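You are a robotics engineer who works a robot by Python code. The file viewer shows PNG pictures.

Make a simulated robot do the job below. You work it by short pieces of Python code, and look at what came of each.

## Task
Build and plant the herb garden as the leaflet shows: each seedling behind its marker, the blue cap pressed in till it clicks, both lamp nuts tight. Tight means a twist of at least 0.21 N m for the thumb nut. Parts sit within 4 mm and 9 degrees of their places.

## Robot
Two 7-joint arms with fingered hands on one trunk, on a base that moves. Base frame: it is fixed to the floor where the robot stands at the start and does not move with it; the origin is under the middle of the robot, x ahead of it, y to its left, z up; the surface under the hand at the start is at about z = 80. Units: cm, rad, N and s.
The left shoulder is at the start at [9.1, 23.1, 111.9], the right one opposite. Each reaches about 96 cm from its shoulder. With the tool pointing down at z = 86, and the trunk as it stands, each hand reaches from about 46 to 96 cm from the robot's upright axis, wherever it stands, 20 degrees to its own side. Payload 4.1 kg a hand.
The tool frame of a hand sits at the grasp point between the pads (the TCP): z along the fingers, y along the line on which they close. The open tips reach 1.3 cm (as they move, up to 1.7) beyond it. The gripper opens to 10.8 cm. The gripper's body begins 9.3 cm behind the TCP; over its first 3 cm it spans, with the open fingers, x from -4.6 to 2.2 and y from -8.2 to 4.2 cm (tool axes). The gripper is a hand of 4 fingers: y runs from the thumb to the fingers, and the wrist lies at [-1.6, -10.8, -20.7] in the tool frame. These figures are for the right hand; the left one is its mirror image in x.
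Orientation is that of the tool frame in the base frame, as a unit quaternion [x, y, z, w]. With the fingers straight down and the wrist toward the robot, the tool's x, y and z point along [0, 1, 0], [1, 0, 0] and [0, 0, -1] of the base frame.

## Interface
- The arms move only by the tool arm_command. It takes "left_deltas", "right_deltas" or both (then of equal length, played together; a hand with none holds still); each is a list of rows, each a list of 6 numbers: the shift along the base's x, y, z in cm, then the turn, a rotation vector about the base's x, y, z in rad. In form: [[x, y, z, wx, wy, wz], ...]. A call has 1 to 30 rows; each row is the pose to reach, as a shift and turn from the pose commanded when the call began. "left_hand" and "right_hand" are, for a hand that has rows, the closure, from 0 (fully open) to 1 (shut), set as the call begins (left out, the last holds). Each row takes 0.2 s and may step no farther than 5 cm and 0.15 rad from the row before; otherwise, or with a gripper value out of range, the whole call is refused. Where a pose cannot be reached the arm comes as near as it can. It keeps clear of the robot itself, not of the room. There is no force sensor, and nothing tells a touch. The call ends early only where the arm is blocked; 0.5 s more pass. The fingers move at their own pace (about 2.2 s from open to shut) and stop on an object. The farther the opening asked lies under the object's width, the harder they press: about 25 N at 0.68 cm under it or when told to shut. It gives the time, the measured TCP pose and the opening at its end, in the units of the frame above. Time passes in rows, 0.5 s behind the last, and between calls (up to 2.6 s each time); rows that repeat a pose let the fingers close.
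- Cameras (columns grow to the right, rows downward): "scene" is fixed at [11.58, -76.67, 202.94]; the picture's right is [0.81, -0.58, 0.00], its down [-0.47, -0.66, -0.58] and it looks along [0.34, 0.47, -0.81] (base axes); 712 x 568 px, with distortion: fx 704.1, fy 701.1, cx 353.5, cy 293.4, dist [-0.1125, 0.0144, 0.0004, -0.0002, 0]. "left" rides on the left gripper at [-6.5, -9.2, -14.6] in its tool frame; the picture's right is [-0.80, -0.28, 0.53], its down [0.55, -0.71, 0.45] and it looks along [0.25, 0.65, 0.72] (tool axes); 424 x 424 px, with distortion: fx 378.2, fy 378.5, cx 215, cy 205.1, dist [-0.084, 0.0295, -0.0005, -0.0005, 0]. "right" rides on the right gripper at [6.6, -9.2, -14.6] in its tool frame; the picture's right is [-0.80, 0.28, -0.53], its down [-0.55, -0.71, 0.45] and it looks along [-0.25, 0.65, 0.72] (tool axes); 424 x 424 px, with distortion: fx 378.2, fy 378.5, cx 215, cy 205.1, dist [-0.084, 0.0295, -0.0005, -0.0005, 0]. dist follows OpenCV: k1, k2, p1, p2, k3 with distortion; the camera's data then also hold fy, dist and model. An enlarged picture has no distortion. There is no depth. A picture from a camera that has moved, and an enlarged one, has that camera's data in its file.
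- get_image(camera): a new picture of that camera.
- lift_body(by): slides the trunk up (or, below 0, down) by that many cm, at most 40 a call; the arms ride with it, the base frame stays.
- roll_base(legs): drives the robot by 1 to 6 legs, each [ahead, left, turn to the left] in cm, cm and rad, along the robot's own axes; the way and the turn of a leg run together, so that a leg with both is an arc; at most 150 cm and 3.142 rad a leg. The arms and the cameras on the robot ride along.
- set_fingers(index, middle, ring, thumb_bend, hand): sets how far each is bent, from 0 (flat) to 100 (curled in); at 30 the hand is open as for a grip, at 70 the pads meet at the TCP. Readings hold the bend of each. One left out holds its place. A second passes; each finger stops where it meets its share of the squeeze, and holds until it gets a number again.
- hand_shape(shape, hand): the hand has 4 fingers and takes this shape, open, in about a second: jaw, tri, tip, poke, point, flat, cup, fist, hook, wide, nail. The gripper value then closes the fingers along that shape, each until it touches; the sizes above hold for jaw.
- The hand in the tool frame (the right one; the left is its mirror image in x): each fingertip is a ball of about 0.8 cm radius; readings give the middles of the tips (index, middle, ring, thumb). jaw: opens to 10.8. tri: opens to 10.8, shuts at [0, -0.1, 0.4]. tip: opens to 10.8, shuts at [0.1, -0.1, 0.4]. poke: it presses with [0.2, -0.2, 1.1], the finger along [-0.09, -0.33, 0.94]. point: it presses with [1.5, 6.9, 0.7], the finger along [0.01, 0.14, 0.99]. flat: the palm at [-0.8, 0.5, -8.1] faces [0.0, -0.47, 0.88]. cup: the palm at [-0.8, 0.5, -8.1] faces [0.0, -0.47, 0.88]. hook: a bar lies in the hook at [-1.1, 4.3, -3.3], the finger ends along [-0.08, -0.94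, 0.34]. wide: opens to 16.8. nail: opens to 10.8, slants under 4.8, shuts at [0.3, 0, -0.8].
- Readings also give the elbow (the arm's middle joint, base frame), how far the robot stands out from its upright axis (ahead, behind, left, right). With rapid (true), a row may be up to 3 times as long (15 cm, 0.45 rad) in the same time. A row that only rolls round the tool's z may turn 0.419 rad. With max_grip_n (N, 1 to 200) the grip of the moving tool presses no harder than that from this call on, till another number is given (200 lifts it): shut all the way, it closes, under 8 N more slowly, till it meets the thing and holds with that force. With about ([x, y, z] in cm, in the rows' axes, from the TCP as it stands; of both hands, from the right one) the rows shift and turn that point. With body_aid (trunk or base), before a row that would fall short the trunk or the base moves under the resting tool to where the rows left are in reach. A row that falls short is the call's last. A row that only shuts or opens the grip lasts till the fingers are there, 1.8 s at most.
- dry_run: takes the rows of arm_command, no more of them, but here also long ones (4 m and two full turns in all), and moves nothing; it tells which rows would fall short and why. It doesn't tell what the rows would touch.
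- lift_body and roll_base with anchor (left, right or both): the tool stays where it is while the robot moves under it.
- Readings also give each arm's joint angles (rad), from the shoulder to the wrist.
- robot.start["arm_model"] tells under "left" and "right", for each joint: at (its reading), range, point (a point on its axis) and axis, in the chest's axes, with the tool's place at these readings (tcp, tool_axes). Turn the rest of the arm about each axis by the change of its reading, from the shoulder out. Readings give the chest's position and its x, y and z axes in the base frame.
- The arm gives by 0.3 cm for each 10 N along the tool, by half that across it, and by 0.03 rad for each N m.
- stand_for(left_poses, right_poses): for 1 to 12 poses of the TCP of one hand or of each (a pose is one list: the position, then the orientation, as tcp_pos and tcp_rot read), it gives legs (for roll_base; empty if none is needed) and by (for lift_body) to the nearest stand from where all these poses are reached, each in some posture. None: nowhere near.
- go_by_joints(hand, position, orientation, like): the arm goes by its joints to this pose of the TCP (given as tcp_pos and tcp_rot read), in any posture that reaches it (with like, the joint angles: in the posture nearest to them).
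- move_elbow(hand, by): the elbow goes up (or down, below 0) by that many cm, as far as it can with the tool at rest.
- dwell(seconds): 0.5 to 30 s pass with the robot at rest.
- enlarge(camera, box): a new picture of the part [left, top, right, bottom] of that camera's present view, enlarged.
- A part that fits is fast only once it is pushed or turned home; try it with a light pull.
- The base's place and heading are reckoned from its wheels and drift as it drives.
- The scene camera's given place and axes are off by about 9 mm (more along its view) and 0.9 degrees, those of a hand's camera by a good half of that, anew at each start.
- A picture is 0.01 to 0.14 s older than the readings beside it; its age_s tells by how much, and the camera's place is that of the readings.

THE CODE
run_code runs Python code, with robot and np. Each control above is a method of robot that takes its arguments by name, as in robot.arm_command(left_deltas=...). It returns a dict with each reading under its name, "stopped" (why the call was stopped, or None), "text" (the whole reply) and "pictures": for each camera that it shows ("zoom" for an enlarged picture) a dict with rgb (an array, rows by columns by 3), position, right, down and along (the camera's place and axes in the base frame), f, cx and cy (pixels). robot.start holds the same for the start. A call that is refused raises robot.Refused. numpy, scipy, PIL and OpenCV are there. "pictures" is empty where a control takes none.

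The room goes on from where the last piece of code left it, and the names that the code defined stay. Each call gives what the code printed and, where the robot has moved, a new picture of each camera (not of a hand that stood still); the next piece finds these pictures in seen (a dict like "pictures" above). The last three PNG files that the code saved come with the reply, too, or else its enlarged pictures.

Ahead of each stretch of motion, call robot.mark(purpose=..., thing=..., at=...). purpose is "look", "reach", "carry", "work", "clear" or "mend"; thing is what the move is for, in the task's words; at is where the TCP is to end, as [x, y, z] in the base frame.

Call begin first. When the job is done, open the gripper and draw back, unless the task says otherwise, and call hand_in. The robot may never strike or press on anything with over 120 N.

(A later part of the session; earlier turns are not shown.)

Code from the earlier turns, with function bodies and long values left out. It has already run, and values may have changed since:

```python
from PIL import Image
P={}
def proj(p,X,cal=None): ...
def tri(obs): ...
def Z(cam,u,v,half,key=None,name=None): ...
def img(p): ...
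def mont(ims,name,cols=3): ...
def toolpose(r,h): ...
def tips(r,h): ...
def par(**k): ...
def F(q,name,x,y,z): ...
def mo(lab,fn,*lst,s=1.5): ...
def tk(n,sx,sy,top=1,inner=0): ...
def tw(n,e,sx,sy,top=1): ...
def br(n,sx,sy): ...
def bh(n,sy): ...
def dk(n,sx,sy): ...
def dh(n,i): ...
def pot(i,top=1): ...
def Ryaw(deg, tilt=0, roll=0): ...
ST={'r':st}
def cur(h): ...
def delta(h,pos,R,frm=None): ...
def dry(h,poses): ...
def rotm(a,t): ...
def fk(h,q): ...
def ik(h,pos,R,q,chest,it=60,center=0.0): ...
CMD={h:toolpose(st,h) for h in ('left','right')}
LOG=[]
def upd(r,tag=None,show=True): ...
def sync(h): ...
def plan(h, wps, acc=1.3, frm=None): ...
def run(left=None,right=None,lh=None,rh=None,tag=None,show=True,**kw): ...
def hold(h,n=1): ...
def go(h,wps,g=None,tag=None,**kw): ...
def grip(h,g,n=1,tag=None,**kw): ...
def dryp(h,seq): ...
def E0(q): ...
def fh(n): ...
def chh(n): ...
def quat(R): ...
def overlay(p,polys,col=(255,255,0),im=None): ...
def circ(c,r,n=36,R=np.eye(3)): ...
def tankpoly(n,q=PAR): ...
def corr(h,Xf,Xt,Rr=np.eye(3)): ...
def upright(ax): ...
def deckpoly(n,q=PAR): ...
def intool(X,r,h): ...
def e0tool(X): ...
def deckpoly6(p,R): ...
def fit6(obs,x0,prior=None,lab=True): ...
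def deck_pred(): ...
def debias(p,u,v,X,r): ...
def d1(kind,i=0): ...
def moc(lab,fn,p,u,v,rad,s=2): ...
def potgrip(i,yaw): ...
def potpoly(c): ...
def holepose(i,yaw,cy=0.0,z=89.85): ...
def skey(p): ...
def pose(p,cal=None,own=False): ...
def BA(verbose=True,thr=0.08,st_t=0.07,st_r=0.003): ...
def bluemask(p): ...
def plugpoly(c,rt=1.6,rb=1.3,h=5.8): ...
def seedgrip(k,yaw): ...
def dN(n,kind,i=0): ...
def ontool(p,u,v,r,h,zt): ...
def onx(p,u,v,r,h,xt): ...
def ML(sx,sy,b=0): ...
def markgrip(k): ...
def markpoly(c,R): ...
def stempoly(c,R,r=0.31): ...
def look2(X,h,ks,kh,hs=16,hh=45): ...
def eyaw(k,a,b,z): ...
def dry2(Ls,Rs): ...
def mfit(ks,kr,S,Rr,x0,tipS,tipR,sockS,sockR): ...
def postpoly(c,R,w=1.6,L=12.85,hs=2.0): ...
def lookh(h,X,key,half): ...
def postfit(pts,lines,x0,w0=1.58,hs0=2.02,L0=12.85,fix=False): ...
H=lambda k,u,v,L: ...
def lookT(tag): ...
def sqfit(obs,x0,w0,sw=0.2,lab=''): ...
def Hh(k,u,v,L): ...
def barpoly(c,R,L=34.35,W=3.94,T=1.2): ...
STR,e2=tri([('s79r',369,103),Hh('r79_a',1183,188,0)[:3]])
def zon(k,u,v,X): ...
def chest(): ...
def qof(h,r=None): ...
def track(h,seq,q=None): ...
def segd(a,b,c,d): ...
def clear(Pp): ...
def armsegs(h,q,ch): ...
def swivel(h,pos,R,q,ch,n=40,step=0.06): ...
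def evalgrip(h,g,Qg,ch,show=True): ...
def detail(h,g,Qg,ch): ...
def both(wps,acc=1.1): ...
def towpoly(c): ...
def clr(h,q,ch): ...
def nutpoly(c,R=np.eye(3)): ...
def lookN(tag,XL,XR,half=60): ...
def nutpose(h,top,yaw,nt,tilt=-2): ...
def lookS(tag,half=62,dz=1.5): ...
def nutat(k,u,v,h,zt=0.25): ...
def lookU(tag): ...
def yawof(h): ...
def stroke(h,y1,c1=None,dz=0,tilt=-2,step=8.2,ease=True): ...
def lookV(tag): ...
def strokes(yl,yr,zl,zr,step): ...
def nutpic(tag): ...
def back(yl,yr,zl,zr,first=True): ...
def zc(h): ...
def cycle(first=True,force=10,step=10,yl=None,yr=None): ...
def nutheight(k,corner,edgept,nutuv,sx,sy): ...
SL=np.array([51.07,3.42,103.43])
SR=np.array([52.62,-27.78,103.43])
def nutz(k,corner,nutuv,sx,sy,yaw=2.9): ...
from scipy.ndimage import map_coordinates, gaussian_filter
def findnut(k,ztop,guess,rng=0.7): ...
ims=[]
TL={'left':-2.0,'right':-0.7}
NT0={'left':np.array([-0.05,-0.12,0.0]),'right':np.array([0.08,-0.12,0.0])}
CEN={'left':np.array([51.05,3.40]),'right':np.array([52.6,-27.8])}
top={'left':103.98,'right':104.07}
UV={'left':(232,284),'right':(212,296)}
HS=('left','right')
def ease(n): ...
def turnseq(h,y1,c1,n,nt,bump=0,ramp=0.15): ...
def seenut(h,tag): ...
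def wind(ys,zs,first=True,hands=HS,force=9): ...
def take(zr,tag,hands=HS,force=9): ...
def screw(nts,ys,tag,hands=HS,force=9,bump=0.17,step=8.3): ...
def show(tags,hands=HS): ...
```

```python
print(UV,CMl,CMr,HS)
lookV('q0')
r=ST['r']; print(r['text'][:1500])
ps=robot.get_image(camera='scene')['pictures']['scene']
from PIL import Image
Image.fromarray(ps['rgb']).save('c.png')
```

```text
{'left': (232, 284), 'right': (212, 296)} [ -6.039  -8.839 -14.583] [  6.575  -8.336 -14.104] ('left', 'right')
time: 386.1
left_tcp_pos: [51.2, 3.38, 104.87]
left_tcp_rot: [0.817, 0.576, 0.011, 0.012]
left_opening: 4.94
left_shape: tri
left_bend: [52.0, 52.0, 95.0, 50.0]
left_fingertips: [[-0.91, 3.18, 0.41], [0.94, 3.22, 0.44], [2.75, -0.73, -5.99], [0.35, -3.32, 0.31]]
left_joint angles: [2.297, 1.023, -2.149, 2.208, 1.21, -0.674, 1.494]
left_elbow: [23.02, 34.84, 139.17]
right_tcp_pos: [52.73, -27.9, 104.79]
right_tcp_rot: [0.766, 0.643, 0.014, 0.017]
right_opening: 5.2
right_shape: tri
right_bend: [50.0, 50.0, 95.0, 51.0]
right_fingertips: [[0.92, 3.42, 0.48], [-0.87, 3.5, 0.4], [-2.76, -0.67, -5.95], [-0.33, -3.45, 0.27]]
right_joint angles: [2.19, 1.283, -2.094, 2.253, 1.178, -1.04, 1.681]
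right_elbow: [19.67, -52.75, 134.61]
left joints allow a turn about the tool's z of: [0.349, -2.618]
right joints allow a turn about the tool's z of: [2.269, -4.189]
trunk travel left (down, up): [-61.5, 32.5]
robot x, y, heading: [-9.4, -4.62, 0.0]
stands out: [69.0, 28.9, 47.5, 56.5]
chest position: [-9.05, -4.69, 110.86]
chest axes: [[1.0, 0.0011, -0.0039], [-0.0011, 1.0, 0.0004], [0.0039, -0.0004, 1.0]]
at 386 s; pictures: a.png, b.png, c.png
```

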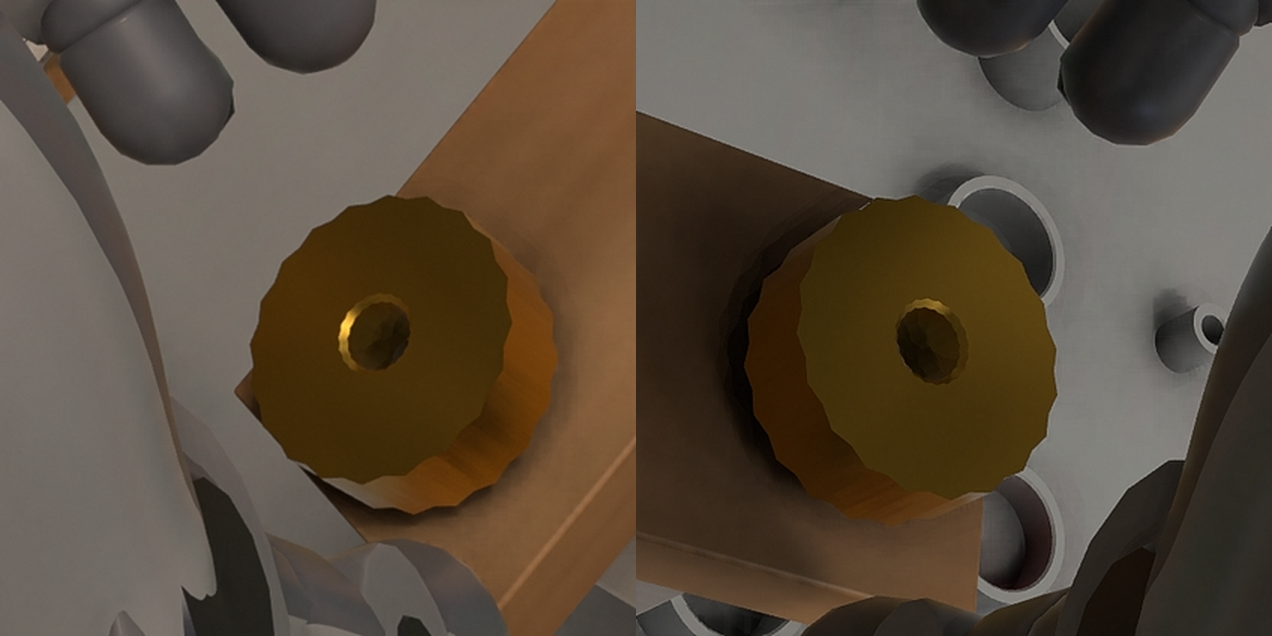

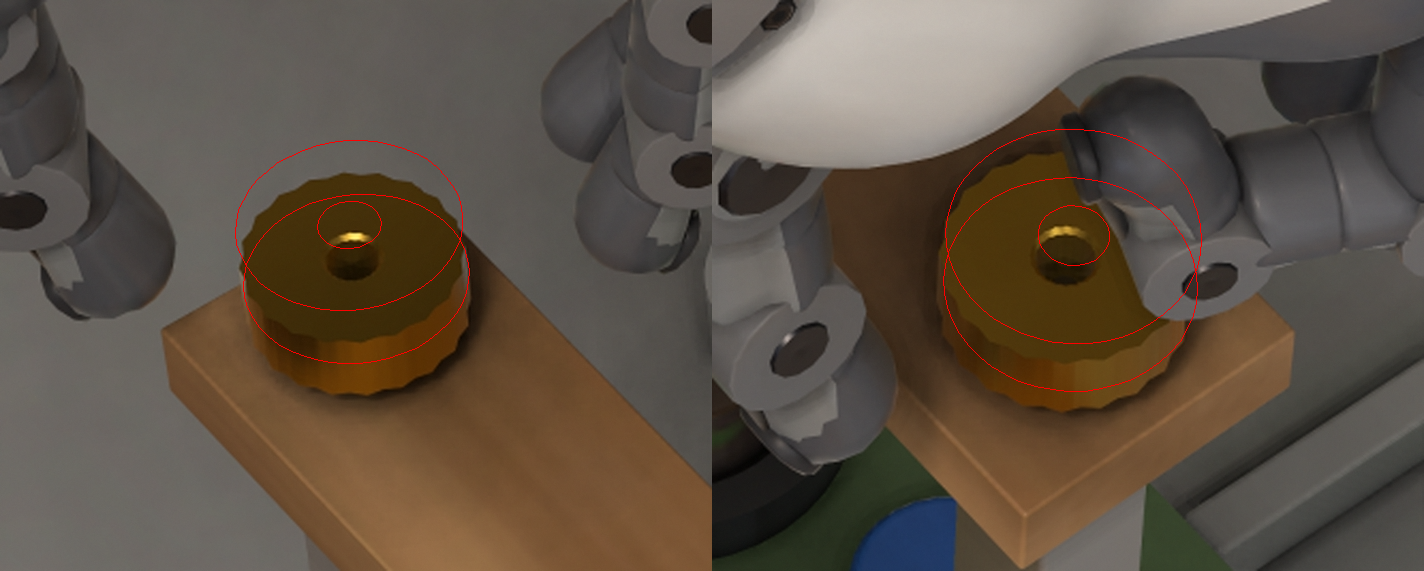

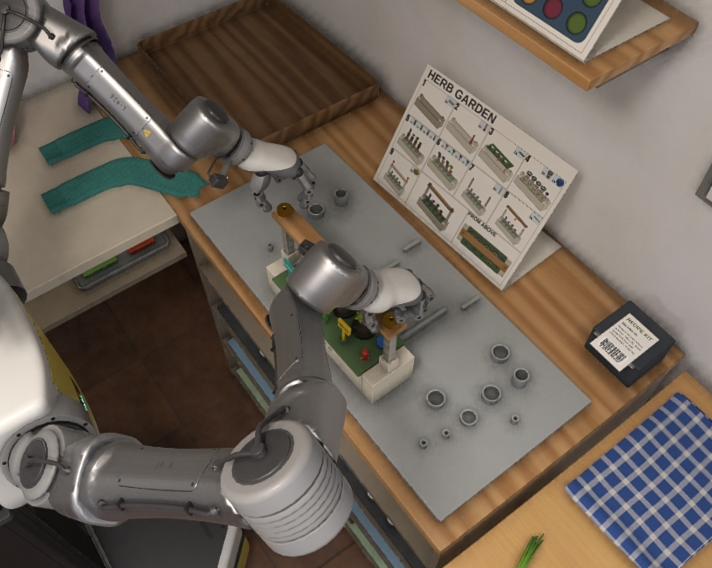

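```python
def windseq(h,y1,z1,nfast,lift=0.45):
    y0=yawof(h); R,p=CMD[h]; c0=p+R@NT0[h]; t0=np.degrees(np.arcsin(-R[2,1])); D=y1-y0; sg=np.sign(D)
    zh=max(z1+lift,c0[2]); c1=np.r_[CEN[h],z1]; ch=np.r_[CEN[h],zh]
    e=min(1,abs(D)/40)
    out=[nutpose(h,c0+0.6*(ch-c0),y0+sg*3*e,NT0[h],t0+0.6*(TL[h]-t0)),nutpose(h,ch,y0+sg*11*e,NT0[h],TL[h])]
    for y in np.linspace(y0+sg*11*e,y1-sg*11*e,nfast+1)[1:]: out.append(nutpose(h,ch,y,NT0[h],TL[h]))
    out+=[nutpose(h,ch+0.5*(c1-ch),y1-sg*3*e,NT0[h],TL[h]),nutpose(h,c1,y1,NT0[h],TL[h])]
    return out
def wind(ys,zs,first=True,hands=HS,force=9):
    for st in (15,8.3):
        n=int(np.ceil((max(abs(ys[h]-yawof(h)) for h in hands)-22)/st))
        seq={h:(hold(h) if first else [])+windseq(h,ys[h],zs[h],max(n,1)) for h in hands}
        try: return run(**seq,**{h[0]+'h':0.58 for h in hands},max_grip_n=force,show=False)
        except robot.Refused as e: print('refused',st,e)
Y0={'left':85,'right':135}; Y1={'left':-135,'right':-35}
robot.mark(purpose='reach',thing='thumb nuts',at=[51.05,3.4,104.3])
r=wind(Y0,{'left':104.35,'right':104.5},first=False); print(r['stopped'],r['left_tcp_pos'],r['right_tcp_pos'],'short' in r['text'])
nts=take({'left':104.2,'right':104.3},'k6')
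print(nts)
mont([img(P[h[0]+'k6'+s+'_n']).resize((350,350),Image.LANCZOS) for h in HS for s in 'oa' if h[0]+'k6'+s+'_n' in P],'a.png',4)
```

```text
None [51.13, 3.48, 104.56] [52.43, -27.68, 104.34] False
   left open: nt [ 0.14 -0.2   0.55] score 0.75 z 104.54 shift [-0.2  -0.07 -0.34]
   right open: nt [-0.06  0.22  0.26] score 0.84 z 104.32 shift [-0.14  0.33 -0.02]
   left shut: nt [0.03 0.02 0.08] X [ 51.02   3.33 104.05] z 104.06 open 2.06
   right shut: nt [0.06 0.04 0.29] X [ 52.44 -27.56 103.96] z 104.36 open 1.9
{'left': array([0.032, 0.019, 0.   ]), 'right': array([0.06 , 0.035, 0.   ])}
at 391 s; pictures: scene, right, left, a.png
```

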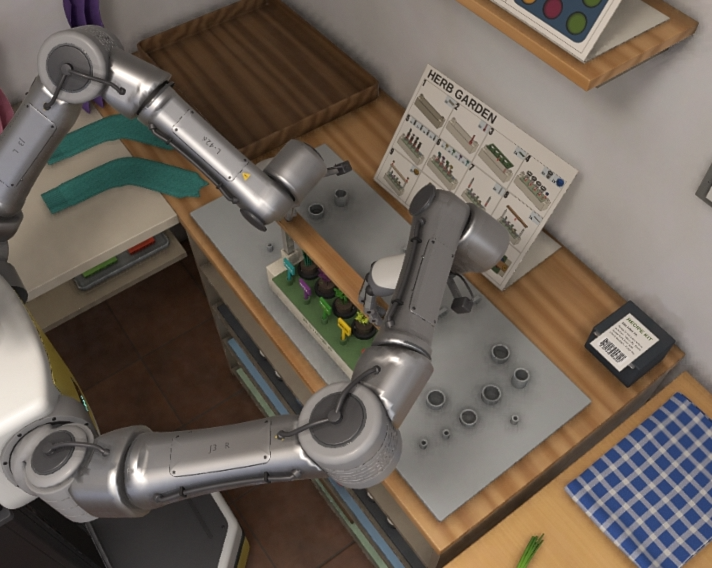

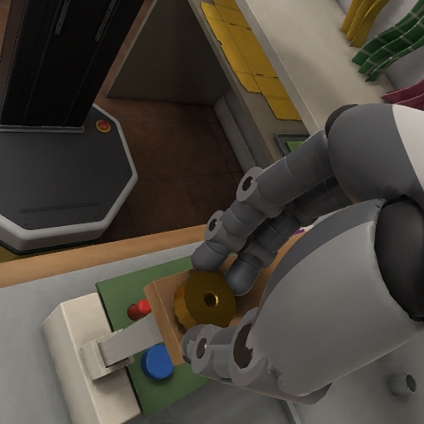

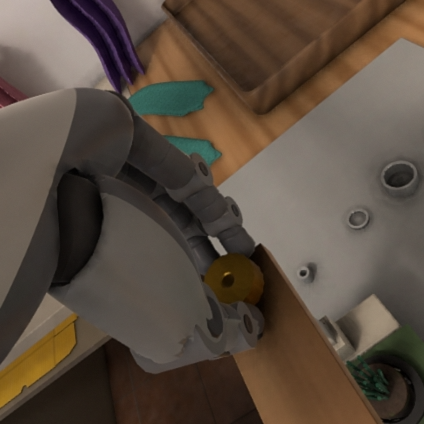

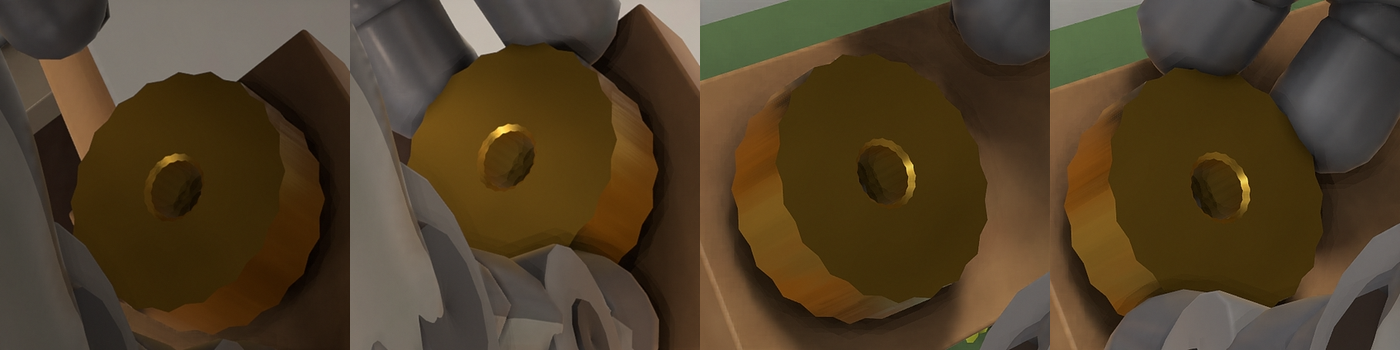

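```python
print({h:np.round(CMD[h][1],2) for h in CMD})
robot.mark(purpose='work',thing='thumb nuts',at=[51.05,3.4,104.1])
ok=screw(nts,Y1,'k6'); print(ok); show(['k6'])
```

```text
{'left': array([ 50.85,   3.47, 104.02]), 'right': array([ 52.46, -27.39, 104.5 ])}
t 397.1 stopped None
  left [ 50.87   3.55 104.12] yaw -134.9 err [-0.058  0.067  0.163] [-0.005  0.003  0.001] open 1.88 [64.0, 64.0, 100.0, 62.0]
  right [ 52.4  -27.69 104.42] yaw -35.1 err [-0.032 -0.057 -0.034] [-0.004 -0.007 -0.001] open 1.88 [64.0, 66.0, 100.0, 60.0]
   left end: nt [0.16 0.27 0.21] X [ 51.19   3.35 103.92] z 104.12 top 103.92
   right end: nt [ 0.08 -0.01  0.23] X [ 52.28 -27.49 103.86] z 104.26 top 104.02
True
at 397 s; pictures: scene, right, left, a.png
```

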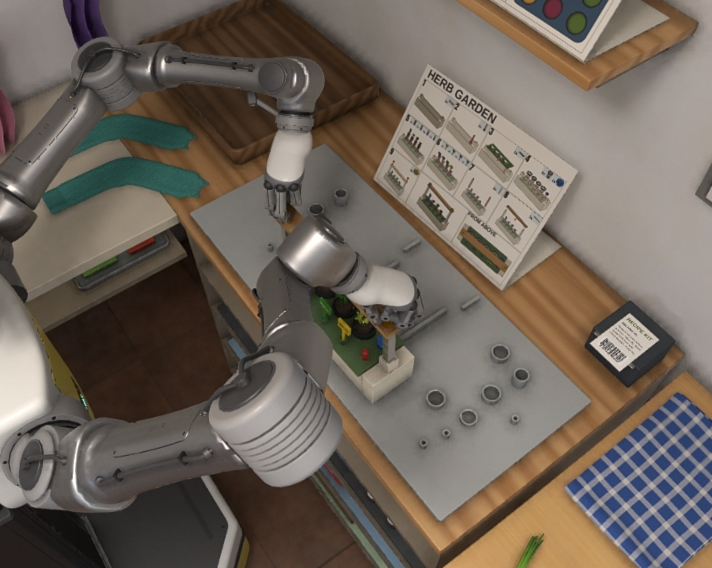

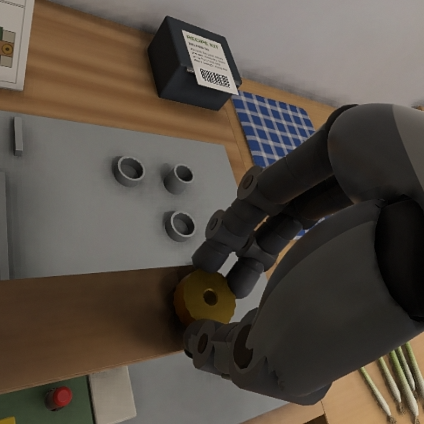

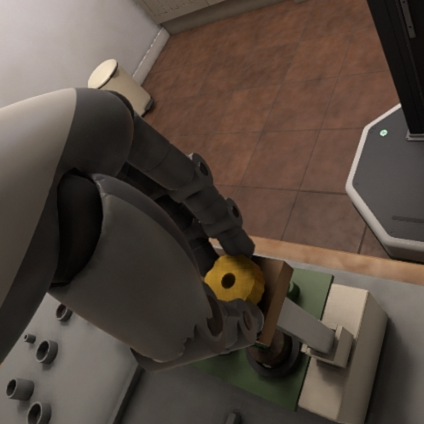

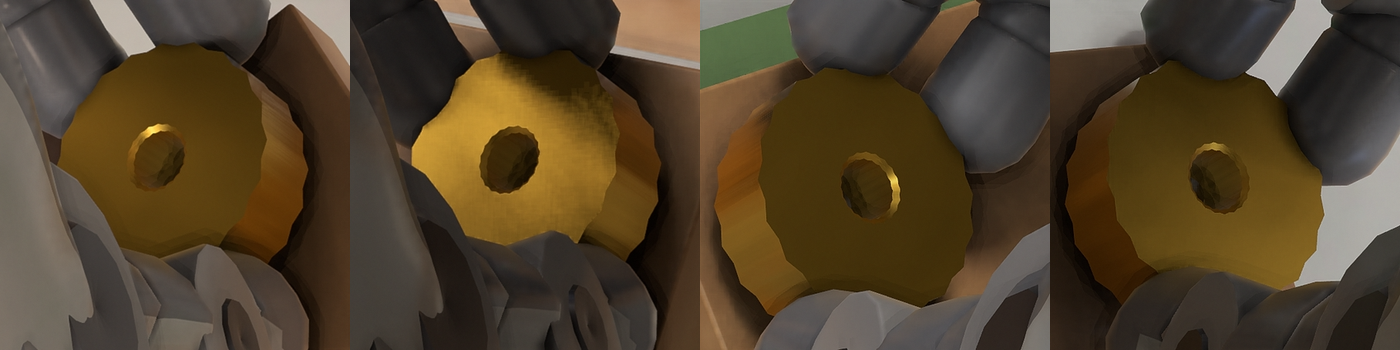

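```python
def rim(k,X,N=None):
    p=P[k]; g=np.log(p['rgb'].astype(float)+8); g=gaussian_filter(g,(1.0,1.0,0))
    th=np.radians(np.arange(0,360,1.0)); rs=np.arange(1.22,1.56,0.005); U=np.c_[np.cos(th),np.sin(th),0*th]
    pts=X+rs[:,None,None]*U[None]; uv=proj(p,pts.reshape(-1,3)).T[::-1]
    I=np.stack([map_coordinates(g[...,j],uv,order=1,mode='nearest').reshape(len(rs),-1) for j in range(3)],-1)
    G=np.linalg.norm(I[4:]-I[:-4],axis=-1); rr=rs[2:-2][G.argmax(0)]; w=np.minimum(G.max(0),0.1)
    # inside must be brass
    ins=I[4]; w=w*((ins[:,0]-ins[:,2])>0.75)
    from scipy.ndimage import median_filter, uniform_filter1d
    base=uniform_filter1d(median_filter(rr,21,mode='wrap'),21,mode='wrap'); d=rr-base; w=w*(np.abs(d)<0.06)
    if N is None: return {n:round(float(abs((w*d*np.exp(1j*n*th)).sum()/w.sum())),4) for n in range(14,26)}
    c=(w*d*np.exp(1j*N*th)).sum()/w.sum(); return np.degrees(np.angle(c))/N%(360/N),abs(c)
for h,s,X in (('l','o',None),('l','a',[51.02,3.33,104.05]),('l','b',[51.19,3.35,103.92]),('r','a',[52.44,-27.56,103.96]),('r','b',[52.28,-27.49,103.86])):
    if X is None: continue
    k=h+'k6'+s+'_n'; print(k,rim(k,np.array(X)))
```

```text
lk6a_n {14: 0.0033, 15: 0.0033, 16: 0.0017, 17: 0.0017, 18: 0.0046, 19: 0.0021, 20: 0.0083, 21: 0.0031, 22: 0.0047, 23: 0.0035, 24: 0.0026, 25: 0.0009}
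lk6b_n {14: 0.0038, 15: 0.0044, 16: 0.0032, 17: 0.0004, 18: 0.0028, 19: 0.0008, 20: 0.0019, 21: 0.001, 22: 0.0028, 23: 0.0039, 24: 0.0034, 25: 0.0023}
rk6a_n {14: 0.0017, 15: 0.0021, 16: 0.0007, 17: 0.0015, 18: 0.0026, 19: 0.0041, 20: 0.0069, 21: 0.0032, 22: 0.001, 23: 0.0017, 24: 0.0008, 25: 0.0004}
rk6b_n {14: 0.0028, 15: 0.0042, 16: 0.0046, 17: 0.0033, 18: 0.0046, 19: 0.0069, 20: 0.0041, 21: 0.002, 22: 0.002, 23: 0.002, 24: 0.0009, 25: 0.0009}
at 397 s; pictures: none, as the robot has not moved
```

```python
from PIL import ImageDraw
def campose_yaw(k):
    p=P[k]; h=p['cam']; Rc,C=pose(p); return Rc,C
def unwrap(k,X,yaw=0,sc=3):
    p=P[k]; th=np.radians(np.arange(0,360,1/sc)+yaw); rs=np.linspace(1.65,1.1,110); U=np.c_[np.cos(th),np.sin(th),0*th]
    pts=X+rs[:,None,None]*U[None]; uv=proj(p,pts.reshape(-1,3)).T[::-1]
    I=np.stack([map_coordinates(p['rgb'][...,j].astype(float),uv,order=1,mode='constant').reshape(len(rs),-1) for j in range(3)],-1)
    I=np.clip(I/np.percentile(I,97),0,1)**0.8*255; im=Image.fromarray(I.astype(np.uint8)); d=ImageDraw.Draw(im)
    for a in range(0,360,18): d.line([(a*sc,0),(a*sc,25)],fill=(255,0,0)); d.line([(a*sc,90),(a*sc,110)],fill=(0,255,255))
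    d.text((2,95),k,fill=(255,255,255)); return im
def stack(ims,name):
    W=max(i.width for i in ims); o=Image.new('RGB',(W,sum(i.height+4 for i in ims))); y=0
    for i in ims: o.paste(i,(0,y)); y+=i.height+4
    o.save(name)
stack([unwrap('lk6a_n',np.array([51.02,3.33,104.05]),85),unwrap('lk6b_n',np.array([51.19,3.35,103.92]),-135),unwrap('rk6a_n',np.array([52.44,-27.56,103.96]),135),unwrap('rk6b_n',np.array([52.28,-27.49,103.86]),-35)],'a.png')
```

```text
at 397 s; pictures: a.png
```

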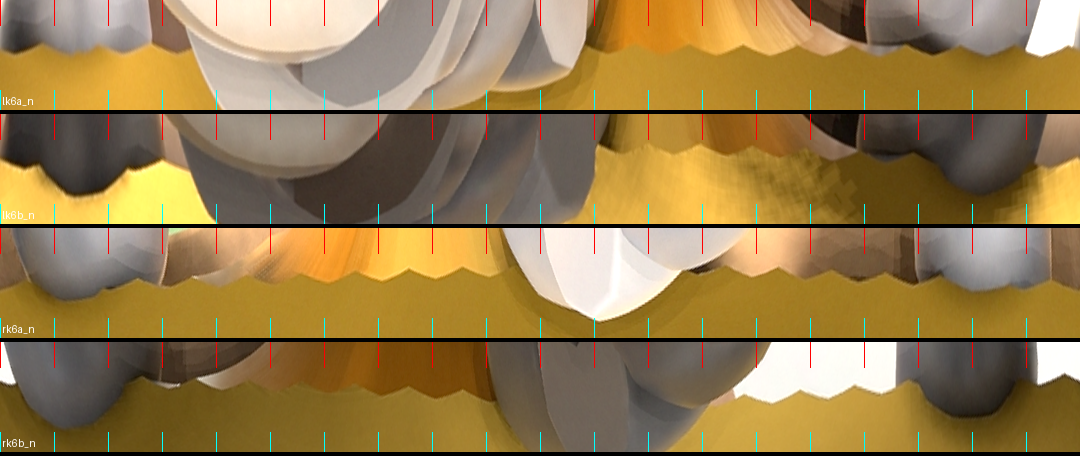

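```python
for r in LOG[-16:]:
    print('t',r['time'])
    for h in HS:
        R,t=toolpose(r,h); f=np.array(r[h+'_fingertips'])
        print('   ',h[0],t,'yaw %.0f'%np.degrees(np.arctan2(R[1,1],R[0,1])),'open',r[h+'_opening'],f[[0,1,3]].tolist(),'tipz',tips(r,h)[[0,1,3],2].round(2))
```

```text
t 343.1
    l [ 51.35   3.55 104.45] yaw -30 open 4.42 [[-0.87, 2.96, 0.4], [0.92, 2.94, 0.45], [0.25, -3.04, 0.38]] tipz [104.14 104.09 103.98]
    r [ 51.96 -27.7  104.29] yaw 15 open 4.41 [[0.89, 2.89, 0.37], [-0.86, 2.91, 0.32], [-0.18, -2.89, 0.26]] tipz [104.05 104.1  103.9 ]
t 345.7
    l [ 51.08   3.55 104.39] yaw 85 open 4.42 [[-0.87, 2.96, 0.4], [0.92, 2.94, 0.45], [0.25, -3.04, 0.38]] tipz [104.09 104.05 103.9 ]
    r [ 51.84 -27.61 104.22] yaw 130 open 4.41 [[0.89, 2.89, 0.37], [-0.86, 2.91, 0.32], [-0.18, -2.89, 0.26]] tipz [103.98 104.04 103.83]
t 347.2
    l [ 51.07   3.59 104.4 ] yaw 85 open 2.23 [[-1.04, 1.46, 0.39], [0.9, 1.32, 0.42], [0.25, -2.42, 0.19]] tipz [104.06 104.03 104.12]
    r [ 51.83 -27.59 104.23] yaw 130 open 2.13 [[0.88, 1.6, 0.5], [-0.86, 1.57, 0.45], [-0.11, -2.24, 0.37]] tipz [103.8  103.85 103.76]
t 352.5
    l [ 50.98   3.54 104.22] yaw -135 open 1.99 [[-0.96, 1.34, 0.32], [0.9, 1.32, 0.42], [0.1, -2.23, 0.24]] tipz [103.95 103.85 103.89]
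    r [ 51.77 -27.77 104.29] yaw -90 open 1.94 [[0.89, 1.68, 0.42], [-0.9, 1.49, 0.37], [-0.12, -2.07, 0.23]] tipz [103.94 103.98 103.98]
t 357.6
    l [ 51.14   3.78 104.4 ] yaw 85 open 4.26 [[-1.05, 2.93, 0.42], [0.95, 2.96, 0.38], [0.2, -2.99, 0.27]] tipz [104.09 104.13 104.02]
    r [ 51.81 -27.61 104.08] yaw 130 open 4.16 [[0.92, 2.92, 0.43], [-0.92, 2.96, 0.37], [-0.33, -3.02, 0.33]] tipz [103.77 103.84 103.62]
t 360.3
    l [ 51.14   3.73 104.36] yaw 85 open 1.84 [[-0.94, 1.69, 0.49], [0.88, 1.88, 0.4], [0.09, -1.76, 0.37]] tipz [103.93 104.03 103.93]
    r [ 51.8  -27.5  104.11] yaw 130 open 1.85 [[1.0, 1.79, 0.38], [-0.87, 1.84, 0.41], [-0.16, -1.82, 0.27]] tipz [103.81 103.78 103.76]
t 366.1
    l [ 51.19   3.38 104.25] yaw -135 open 1.86 [[-0.92, 1.63, 0.48], [0.88, 1.88, 0.4], [0.09, -1.76, 0.37]] tipz [103.84 103.92 103.81]
    r [ 51.72 -27.83 104.09] yaw -90 open 1.7 [[1.01, 1.84, 0.51], [-1.03, 1.74, 0.38], [-0.14, -1.76, 0.42]] tipz [103.65 103.78 103.6 ]
t 371.9
    l [ 51.13   3.56 104.18] yaw 85 open 4.23 [[-0.93, 2.99, 0.45], [1.05, 2.93, 0.39], [0.26, -3.05, 0.32]] tipz [103.84 103.9  103.75]
    r [ 51.88 -27.49 103.9 ] yaw 130 open 4.04 [[1.06, 2.86, 0.58], [-0.95, 2.97, 0.5], [-0.22, -2.82, 0.35]] tipz [103.45 103.53 103.43]
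t 373.6
    l [ 51.14   3.54 104.16] yaw 85 open 1.89 [[-1.06, 1.51, 0.48], [0.9, 1.78, 0.37], [0.18, -1.98, 0.31]] tipz [103.73 103.86 103.78]
    r [ 51.88 -27.5  103.92] yaw 130 open 1.91 [[0.88, 1.61, 0.47], [-0.86, 1.43, 0.39], [-0.14, -2.17, 0.29]] tipz [103.52 103.6  103.53]
t 378.7
    l [ 51.16   3.41 104.3 ] yaw -135 open 1.76 [[-1.06, 1.51, 0.48], [0.97, 1.53, 0.47], [0.18, -1.98, 0.31]] tipz [103.87 103.9  103.92]
    r [ 51.53 -27.61 104.12] yaw -90 open 0.76 [[0.93, 0.69, 0.25], [-1.02, 0.3, 0.23], [0.17, -0.76, 0.06]] tipz [103.9  103.9  104.03]
t 380.2
    l [ 51.     3.37 104.11] yaw -135 open 1.85 [[-0.92, 1.42, 0.54], [0.97, 1.53, 0.47], [0.18, -1.98, 0.31]] tipz [103.61 103.69 103.73]
    r [ 50.58 -27.86 104.25] yaw -90 open 0.0 [[0.91, 0.51, 0.43], [-0.96, 0.02, 0.26], [0.21, -0.53, 0.1]] tipz [103.84 103.99 104.13]
t 382.5
    l [ 50.93   3.44 104.07] yaw -135 open 4.94 [[-0.91, 3.18, 0.41], [0.94, 3.22, 0.44], [0.35, -3.32, 0.31]] tipz [103.76 103.74 103.65]
    r [ 50.59 -27.77 104.11] yaw -90 open 5.2 [[0.92, 3.42, 0.48], [-0.87, 3.5, 0.4], [-0.33, -3.45, 0.27]] tipz [103.77 103.86 103.7 ]
t 386.1
    l [ 51.2    3.38 104.87] yaw -20 open 4.94 [[-0.91, 3.18, 0.41], [0.94, 3.22, 0.44], [0.35, -3.32, 0.31]] tipz [104.56 104.54 104.45]
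    r [ 52.73 -27.9  104.79] yaw -10 open 5.2 [[0.92, 3.42, 0.48], [-0.87, 3.5, 0.4], [-0.33, -3.45, 0.27]] tipz [104.46 104.54 104.37]
t 389.7
    l [ 51.13   3.48 104.56] yaw 85 open 4.6 [[-1.05, 2.94, 0.41], [0.97, 3.08, 0.45], [0.31, -3.08, 0.33]] tipz [104.24 104.2  104.14]
    r [ 52.43 -27.68 104.34] yaw 135 open 4.52 [[0.88, 3.01, 0.52], [-0.95, 3.12, 0.44], [-0.28, -3.09, 0.39]] tipz [103.88 103.96 103.89]
t 391.0
    l [ 50.96   3.3  103.99] yaw 85 open 2.06 [[-1.03, 1.64, 0.51], [0.89, 1.79, 0.48], [0.11, -2.06, 0.37]] tipz [103.53 103.56 103.56]
    r [ 52.39 -27.47 104.47] yaw 135 open 1.9 [[1.04, 1.63, 0.52], [-0.92, 1.39, 0.41], [-0.25, -2.43, 0.38]] tipz [103.98 104.09 104.04]
t 397.1
    l [ 50.87   3.55 104.12] yaw -135 open 1.88 [[-0.94, 1.57, 0.43], [0.85, 1.65, 0.39], [0.08, -1.96, 0.29]] tipz [103.75 103.8  103.75]
    r [ 52.4  -27.69 104.42] yaw -35 open 1.88 [[1.01, 1.52, 0.38], [-0.99, 1.28, 0.39], [-0.09, -2.12, 0.27]] tipz [104.07 104.06 104.11]
at 397 s; pictures: none, as the robot has not moved
```

```python
OFFZ={'left':0.08,'right':-0.08}
NUT={}
def seenut(h,tag):
    k=h[0]+tag+'_n'; Z(h,*UV[h],42,k); Rc,C=pose(P[k]); cm=globals()['CM'+h[0]]; R,pc=CMD[h]
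    zt=(toolpose(ST['r'],h)[1][2]+(C-R@cm)[2]+2*(pc[2]+OFFZ[h]))/4; dzp=(C-R@cm)[2]-zt
    X,s=findnut(k,top[h]+dzp,C-R@cm); nt=R.T@(X-C)+cm; NUT[k]=(X,yawof(h))
    return nt,X,s,zt
def take(tag,hands=HS,force=9,gain=0.6):
    seq={}
    for h in hands:
        nt,X,s,zt=seenut(h,tag+'o'); R,p=CMD[h]
        d=R@np.r_[(nt-NT0[h])[:2],0]; d[2]=0; print('  ',h,'open: nt',nt.round(2),'X',X.round(2),'score %.2f z %.2f'%(s,zt),'shift',d.round(2))
        if s<0.45 or np.abs(d).max()>0.6: return None
        d[np.abs(d)<0.08]=0; seq[h]=[(p+d*gain,R)]*4
    r=run(**seq,**{h[0]+'h':1.0 for h in hands},max_grip_n=force,show=False); out={}
    for h in hands:
        nt,X,s,zt=seenut(h,tag+'a'); out[h]=np.r_[nt[:2],0]; print('  ',h,'shut: nt',nt.round(2),'X',X.round(2),'z %.2f'%zt,'open',r[h+'_opening'],'tipz',tips(r,h)[[0,1,3],2].round(2))
        if s<0.45 or np.abs(nt[:2]).max()>0.55 or not 1.4<r[h+'_opening']<2.7: return None
    return out
def cycle(tag,zs,Y0,Y1,hands=HS,force=9,bump=0.1):
    at=lambda: [float(v) for v in np.r_[CEN[hands[0]],zs[hands[0]]]]
    robot.mark(purpose='reach',thing='thumb nuts' if len(hands)>1 else 'thumb nut',at=at())
    r=wind(Y0,zs,True,hands,force)
    if r['stopped'] or 'short' in r['text']: return False
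    nts=take(tag,hands,force)
    if nts is None: return False
    robot.mark(purpose='work',thing='thumb nuts' if len(hands)>1 else 'thumb nut',at=at())
    ok=screw(nts,Y1,tag,hands,force,bump)
    print('   tipz',{h:tips(ST['r'],h)[[0,1,3],2].round(2) for h in hands})
    return ok
def showU(tags,hands=HS,name='b.png'):
    stack([unwrap(k,*NUT[k]) for h in hands for t in tags for s in 'oab' for k in [h[0]+t+s+'_n'] if k in NUT],name)
CEN['right']=np.array([52.47,-27.6]); CEN['left']=np.array([51.05,3.42])
ok=cycle('k7',{'left':104.02,'right':104.2},Y0,Y1); print(ok); show(['k7']); showU(['k7'])
```

```text
left open: nt [ 0.25 -0.03  0.14] X [ 50.93   3.26 103.81] score 0.76 z 104.06 shift [-0.29  0.12  0.  ]
   right open: nt [-0.09  0.09  0.07] X [ 52.64 -27.41 103.9 ] score 0.86 z 104.09 shift [-0.03  0.27  0.  ]
   left shut: nt [ 0.17 -0.02  0.15] X [ 50.93   3.43 103.82] z 104.07 open 2.06 tipz [103.69 103.77 103.73]
   right shut: nt [0.33 0.05 0.07] X [ 52.11 -27.61 103.88] z 104.10 open 2.0 tipz [103.75 103.74 103.83]
t 410.1 stopped None
  left [ 50.7    3.48 104.03] yaw -134.6 err [-0.023 -0.14   0.067] [-0.001 -0.003  0.008] open 1.8 [65.0, 64.0, 100.0, 61.0]
  right [ 52.01 -27.94 104.12] yaw -35.0 err [-0.087 -0.154 -0.034] [-0.003 -0.006  0.   ] open 1.59 [62.0, 66.0, 100.0, 62.0]
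   left end: nt [ 0.22 -0.01  0.16] X [ 50.98   3.48 103.8 ] z 104.02 top 103.86
   right end: nt [0.43 0.19 0.09] X [ 52.35 -27.6  103.91] z 104.07 top 103.98
   tipz {'left': array([103.57, 103.71, 103.71]), 'right': array([103.68, 103.67, 103.8 ])}
True
at 410 s; pictures: scene, a.png, b.png
```

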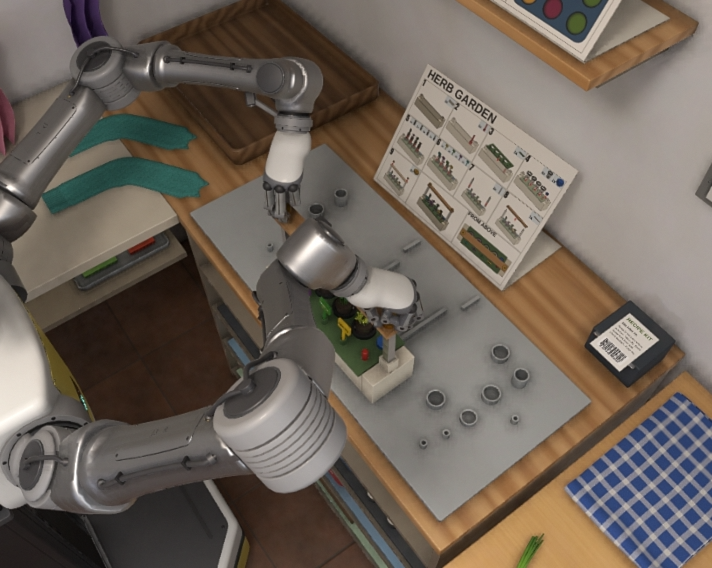

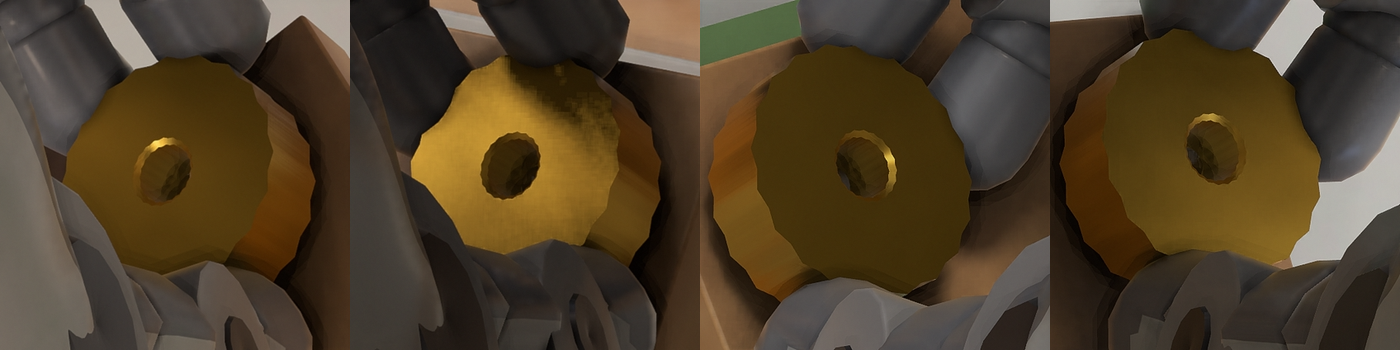

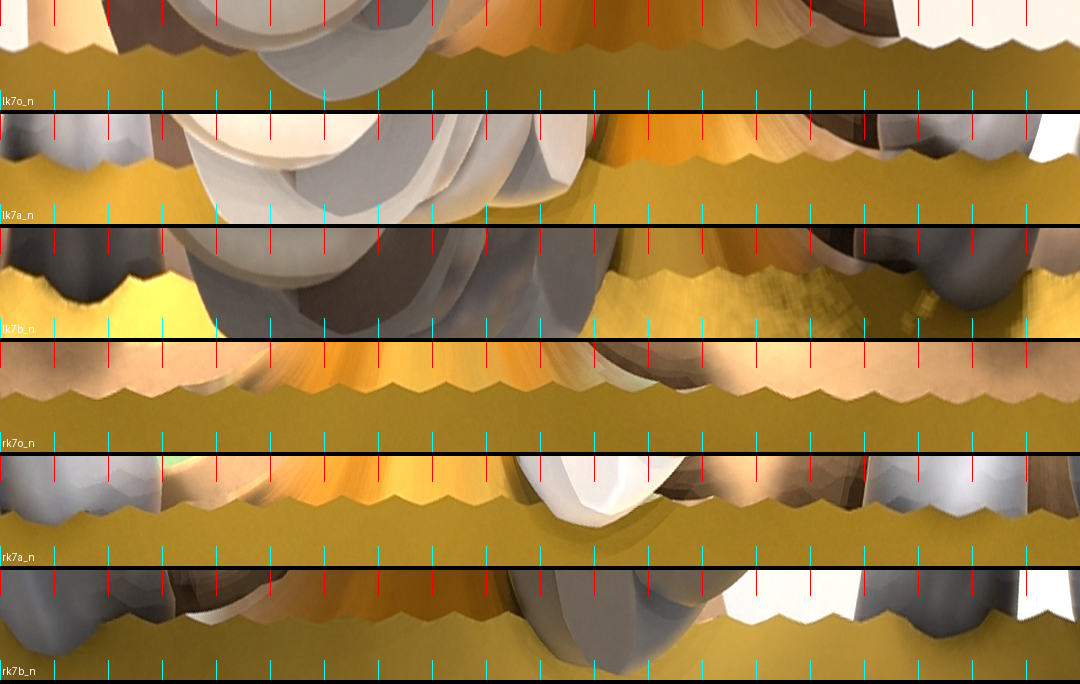

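```python
ims=[]
for k in ['lk6b_n','lk7o_n','lk7b_n','rk6b_n','rk7o_n','rk7b_n']:
    X=NUT[k][0] if k in NUT else {'lk6b_n':np.array([51.19,3.35,103.92]),'rk6b_n':np.array([52.28,-27.49,103.86])}[k]
    u=proj(P[k],X); a=P[k]['rgb']; w=int(a.shape[0]*0.16); c=a[int(u[1])-w:int(u[1])+w,int(u[0])-w:int(u[0])+w].astype(float)
    c=np.clip(c/np.percentile(c,80)*0.8,0,1)**0.6*255; ims.append(Image.fromarray(c.astype(np.uint8)).resize((400,400),Image.LANCZOS))
mont(ims,'a.png',3)
lookU('q1')
mont(ims,'b.png',3)
```

```text
at 410 s; pictures: a.png, b.png
```

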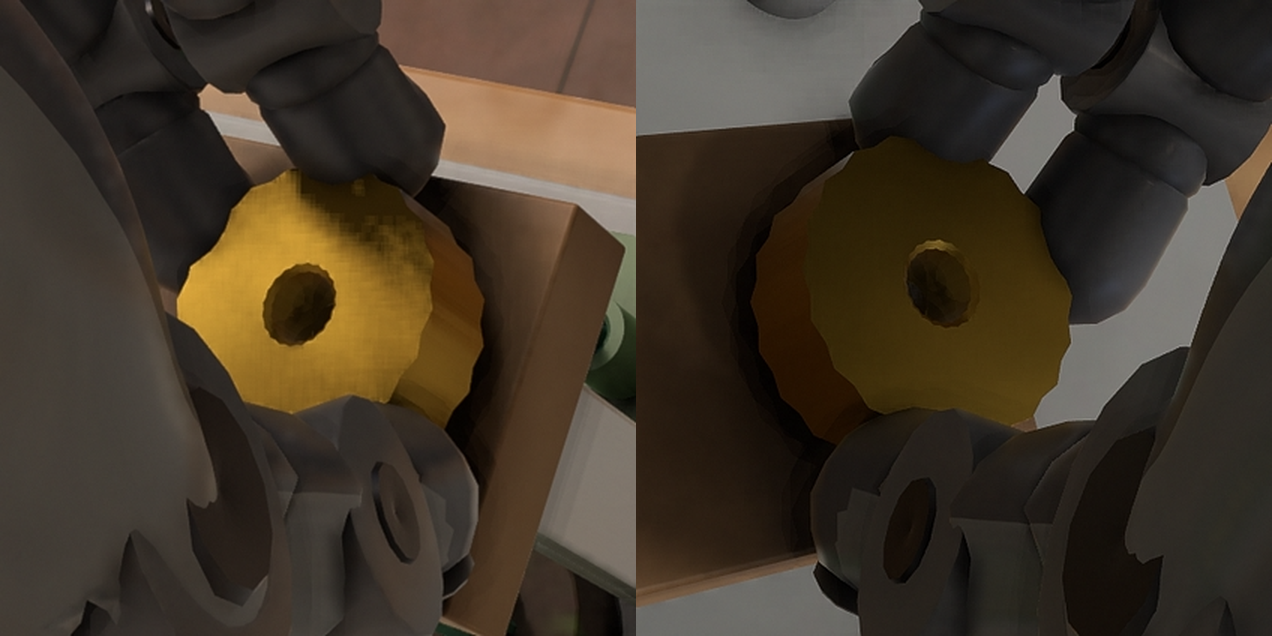

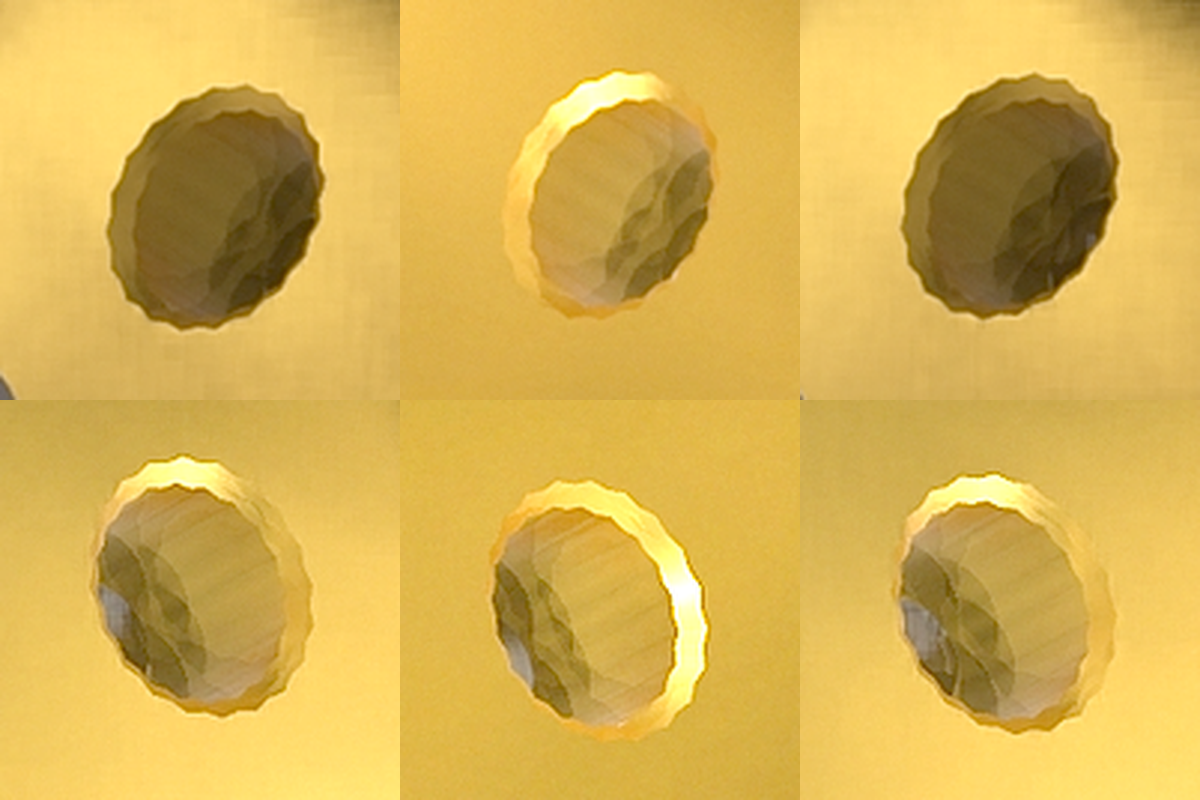

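```python
s=P['lq1_a']['rgb'].shape[0]/636
nutz('lq1_a',(577*s,206*s),(299*s,304*s),-1,1)
ps=dict(robot.get_image(camera='scene')['pictures']['scene']); ps['cam']='scene'; ims=[]
for h,X in (('l',SL),('r',SR)):
    u=proj(ps,X+[0,0,-3]); a=Z('scene',u[0],u[1],40,'sq1'+h); ims.append(img(a))
mont(ims,'b.png',2)
mont([img(Z('left',260,300,110,'lq1_w')),img(Z('right',180,300,110,'rq1_w'))],'a.png',2)
```

```text
lq1_a hole [ 51.13   3.71 102.63] top above bar 1.49 miss [-0.13  0.03]
at 410 s; pictures: b.png, a.png
```

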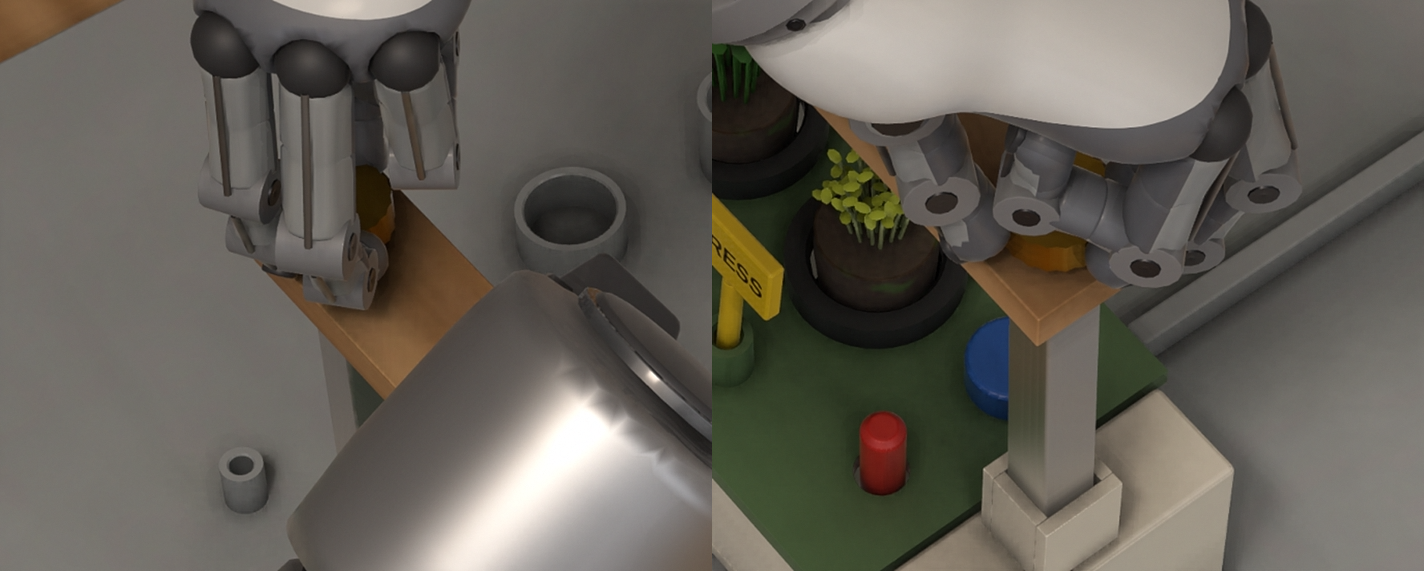

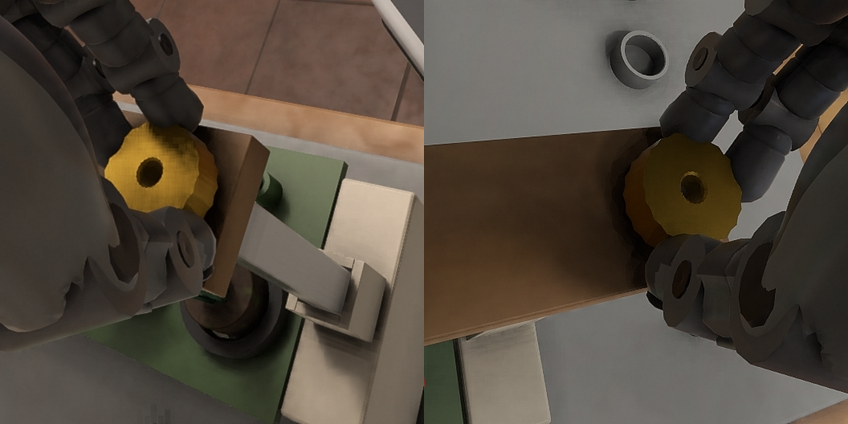

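```python
NT0['right']=np.array([-0.12,-0.1,0]); NT0['left']=np.array([0.0,-0.12,0]); top['left']=103.92; top['right']=103.9
_see=seenut
def seenut(h,tag):
    if tag.endswith('o'): Z(h,UV[h][0]+(15 if h=='left' else -15),UV[h][1],85,h[0]+tag+'_w')
    return _see(h,tag)
def holes(keys,name='c.png',cols=3):
    ims=[]
    for k in keys:
        if k not in NUT: continue
        X=NUT[k][0]; u=proj(P[k],X); a=P[k]['rgb']; w=int(a.shape[0]*0.16); c=a[int(u[1])-w:int(u[1])+w,int(u[0])-w:int(u[0])+w].astype(float)
        c=np.clip(c/np.percentile(c,60)*0.8,0,1)**0.6*255; ims.append(Image.fromarray(c.astype(np.uint8)).resize((330,330),Image.LANCZOS))
    mont(ims,name,cols)
ok=cycle('k8',{'left':104.02,'right':104.15},Y0,Y1); print(ok)
mont([img(P[h+'k8o_w']).resize((636,636),Image.LANCZOS) for h in 'lr'],'a.png',2); showU(['k8']); holes(['lk7o_n','lk8o_n','lk7b_n','lk8b_n','rk7o_n','rk8o_n','rk7b_n','rk8b_n'],cols=4)
```

```text
left open: nt [ 0.19 -0.04  0.14] X [ 51.     3.3  103.87] score 0.75 z 104.06 shift [-0.18  0.1   0.  ]
   right open: nt [-0.37  0.22  0.12] X [ 52.51 -27.35 103.75] score 0.86 z 104.02 shift [-0.04  0.4   0.  ]
   left shut: nt [ 0.03 -0.02  0.21] X [ 50.98   3.41 103.91] z 104.13 open 2.05 tipz [103.8  103.7  103.83]
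   right shut: nt [-0.19 -0.09  0.14] X [ 52.6  -27.43 103.85] z 104.04 open 2.5 tipz [103.69 103.64 103.7 ]
t 422.9 stopped None
  left [ 50.96   3.15 104.13] yaw -134.7 err [ 0.013 -0.351  0.167] [-0.005 -0.003  0.006] open 1.81 [59.0, 70.0, 100.0, 63.0]
  right [ 52.64 -27.56 104.04] yaw -34.6 err [-0.032 -0.211 -0.064] [-0.001 -0.005  0.008] open 1.76 [69.0, 64.0, 100.0, 59.0]
   left end: nt [-0.62  0.35  0.22] X [ 50.46   3.38 103.84] z 104.07 top 103.86
   right end: nt [-0.57 -0.11  0.16] X [ 52.01 -27.83 103.82] z 104.02 top 103.85
   tipz {'left': array([103.78, 103.99, 103.82]), 'right': array([103.65, 103.55, 103.71])}
False
at 423 s; pictures: scene, right, left, a.png, b.png, c.png
```

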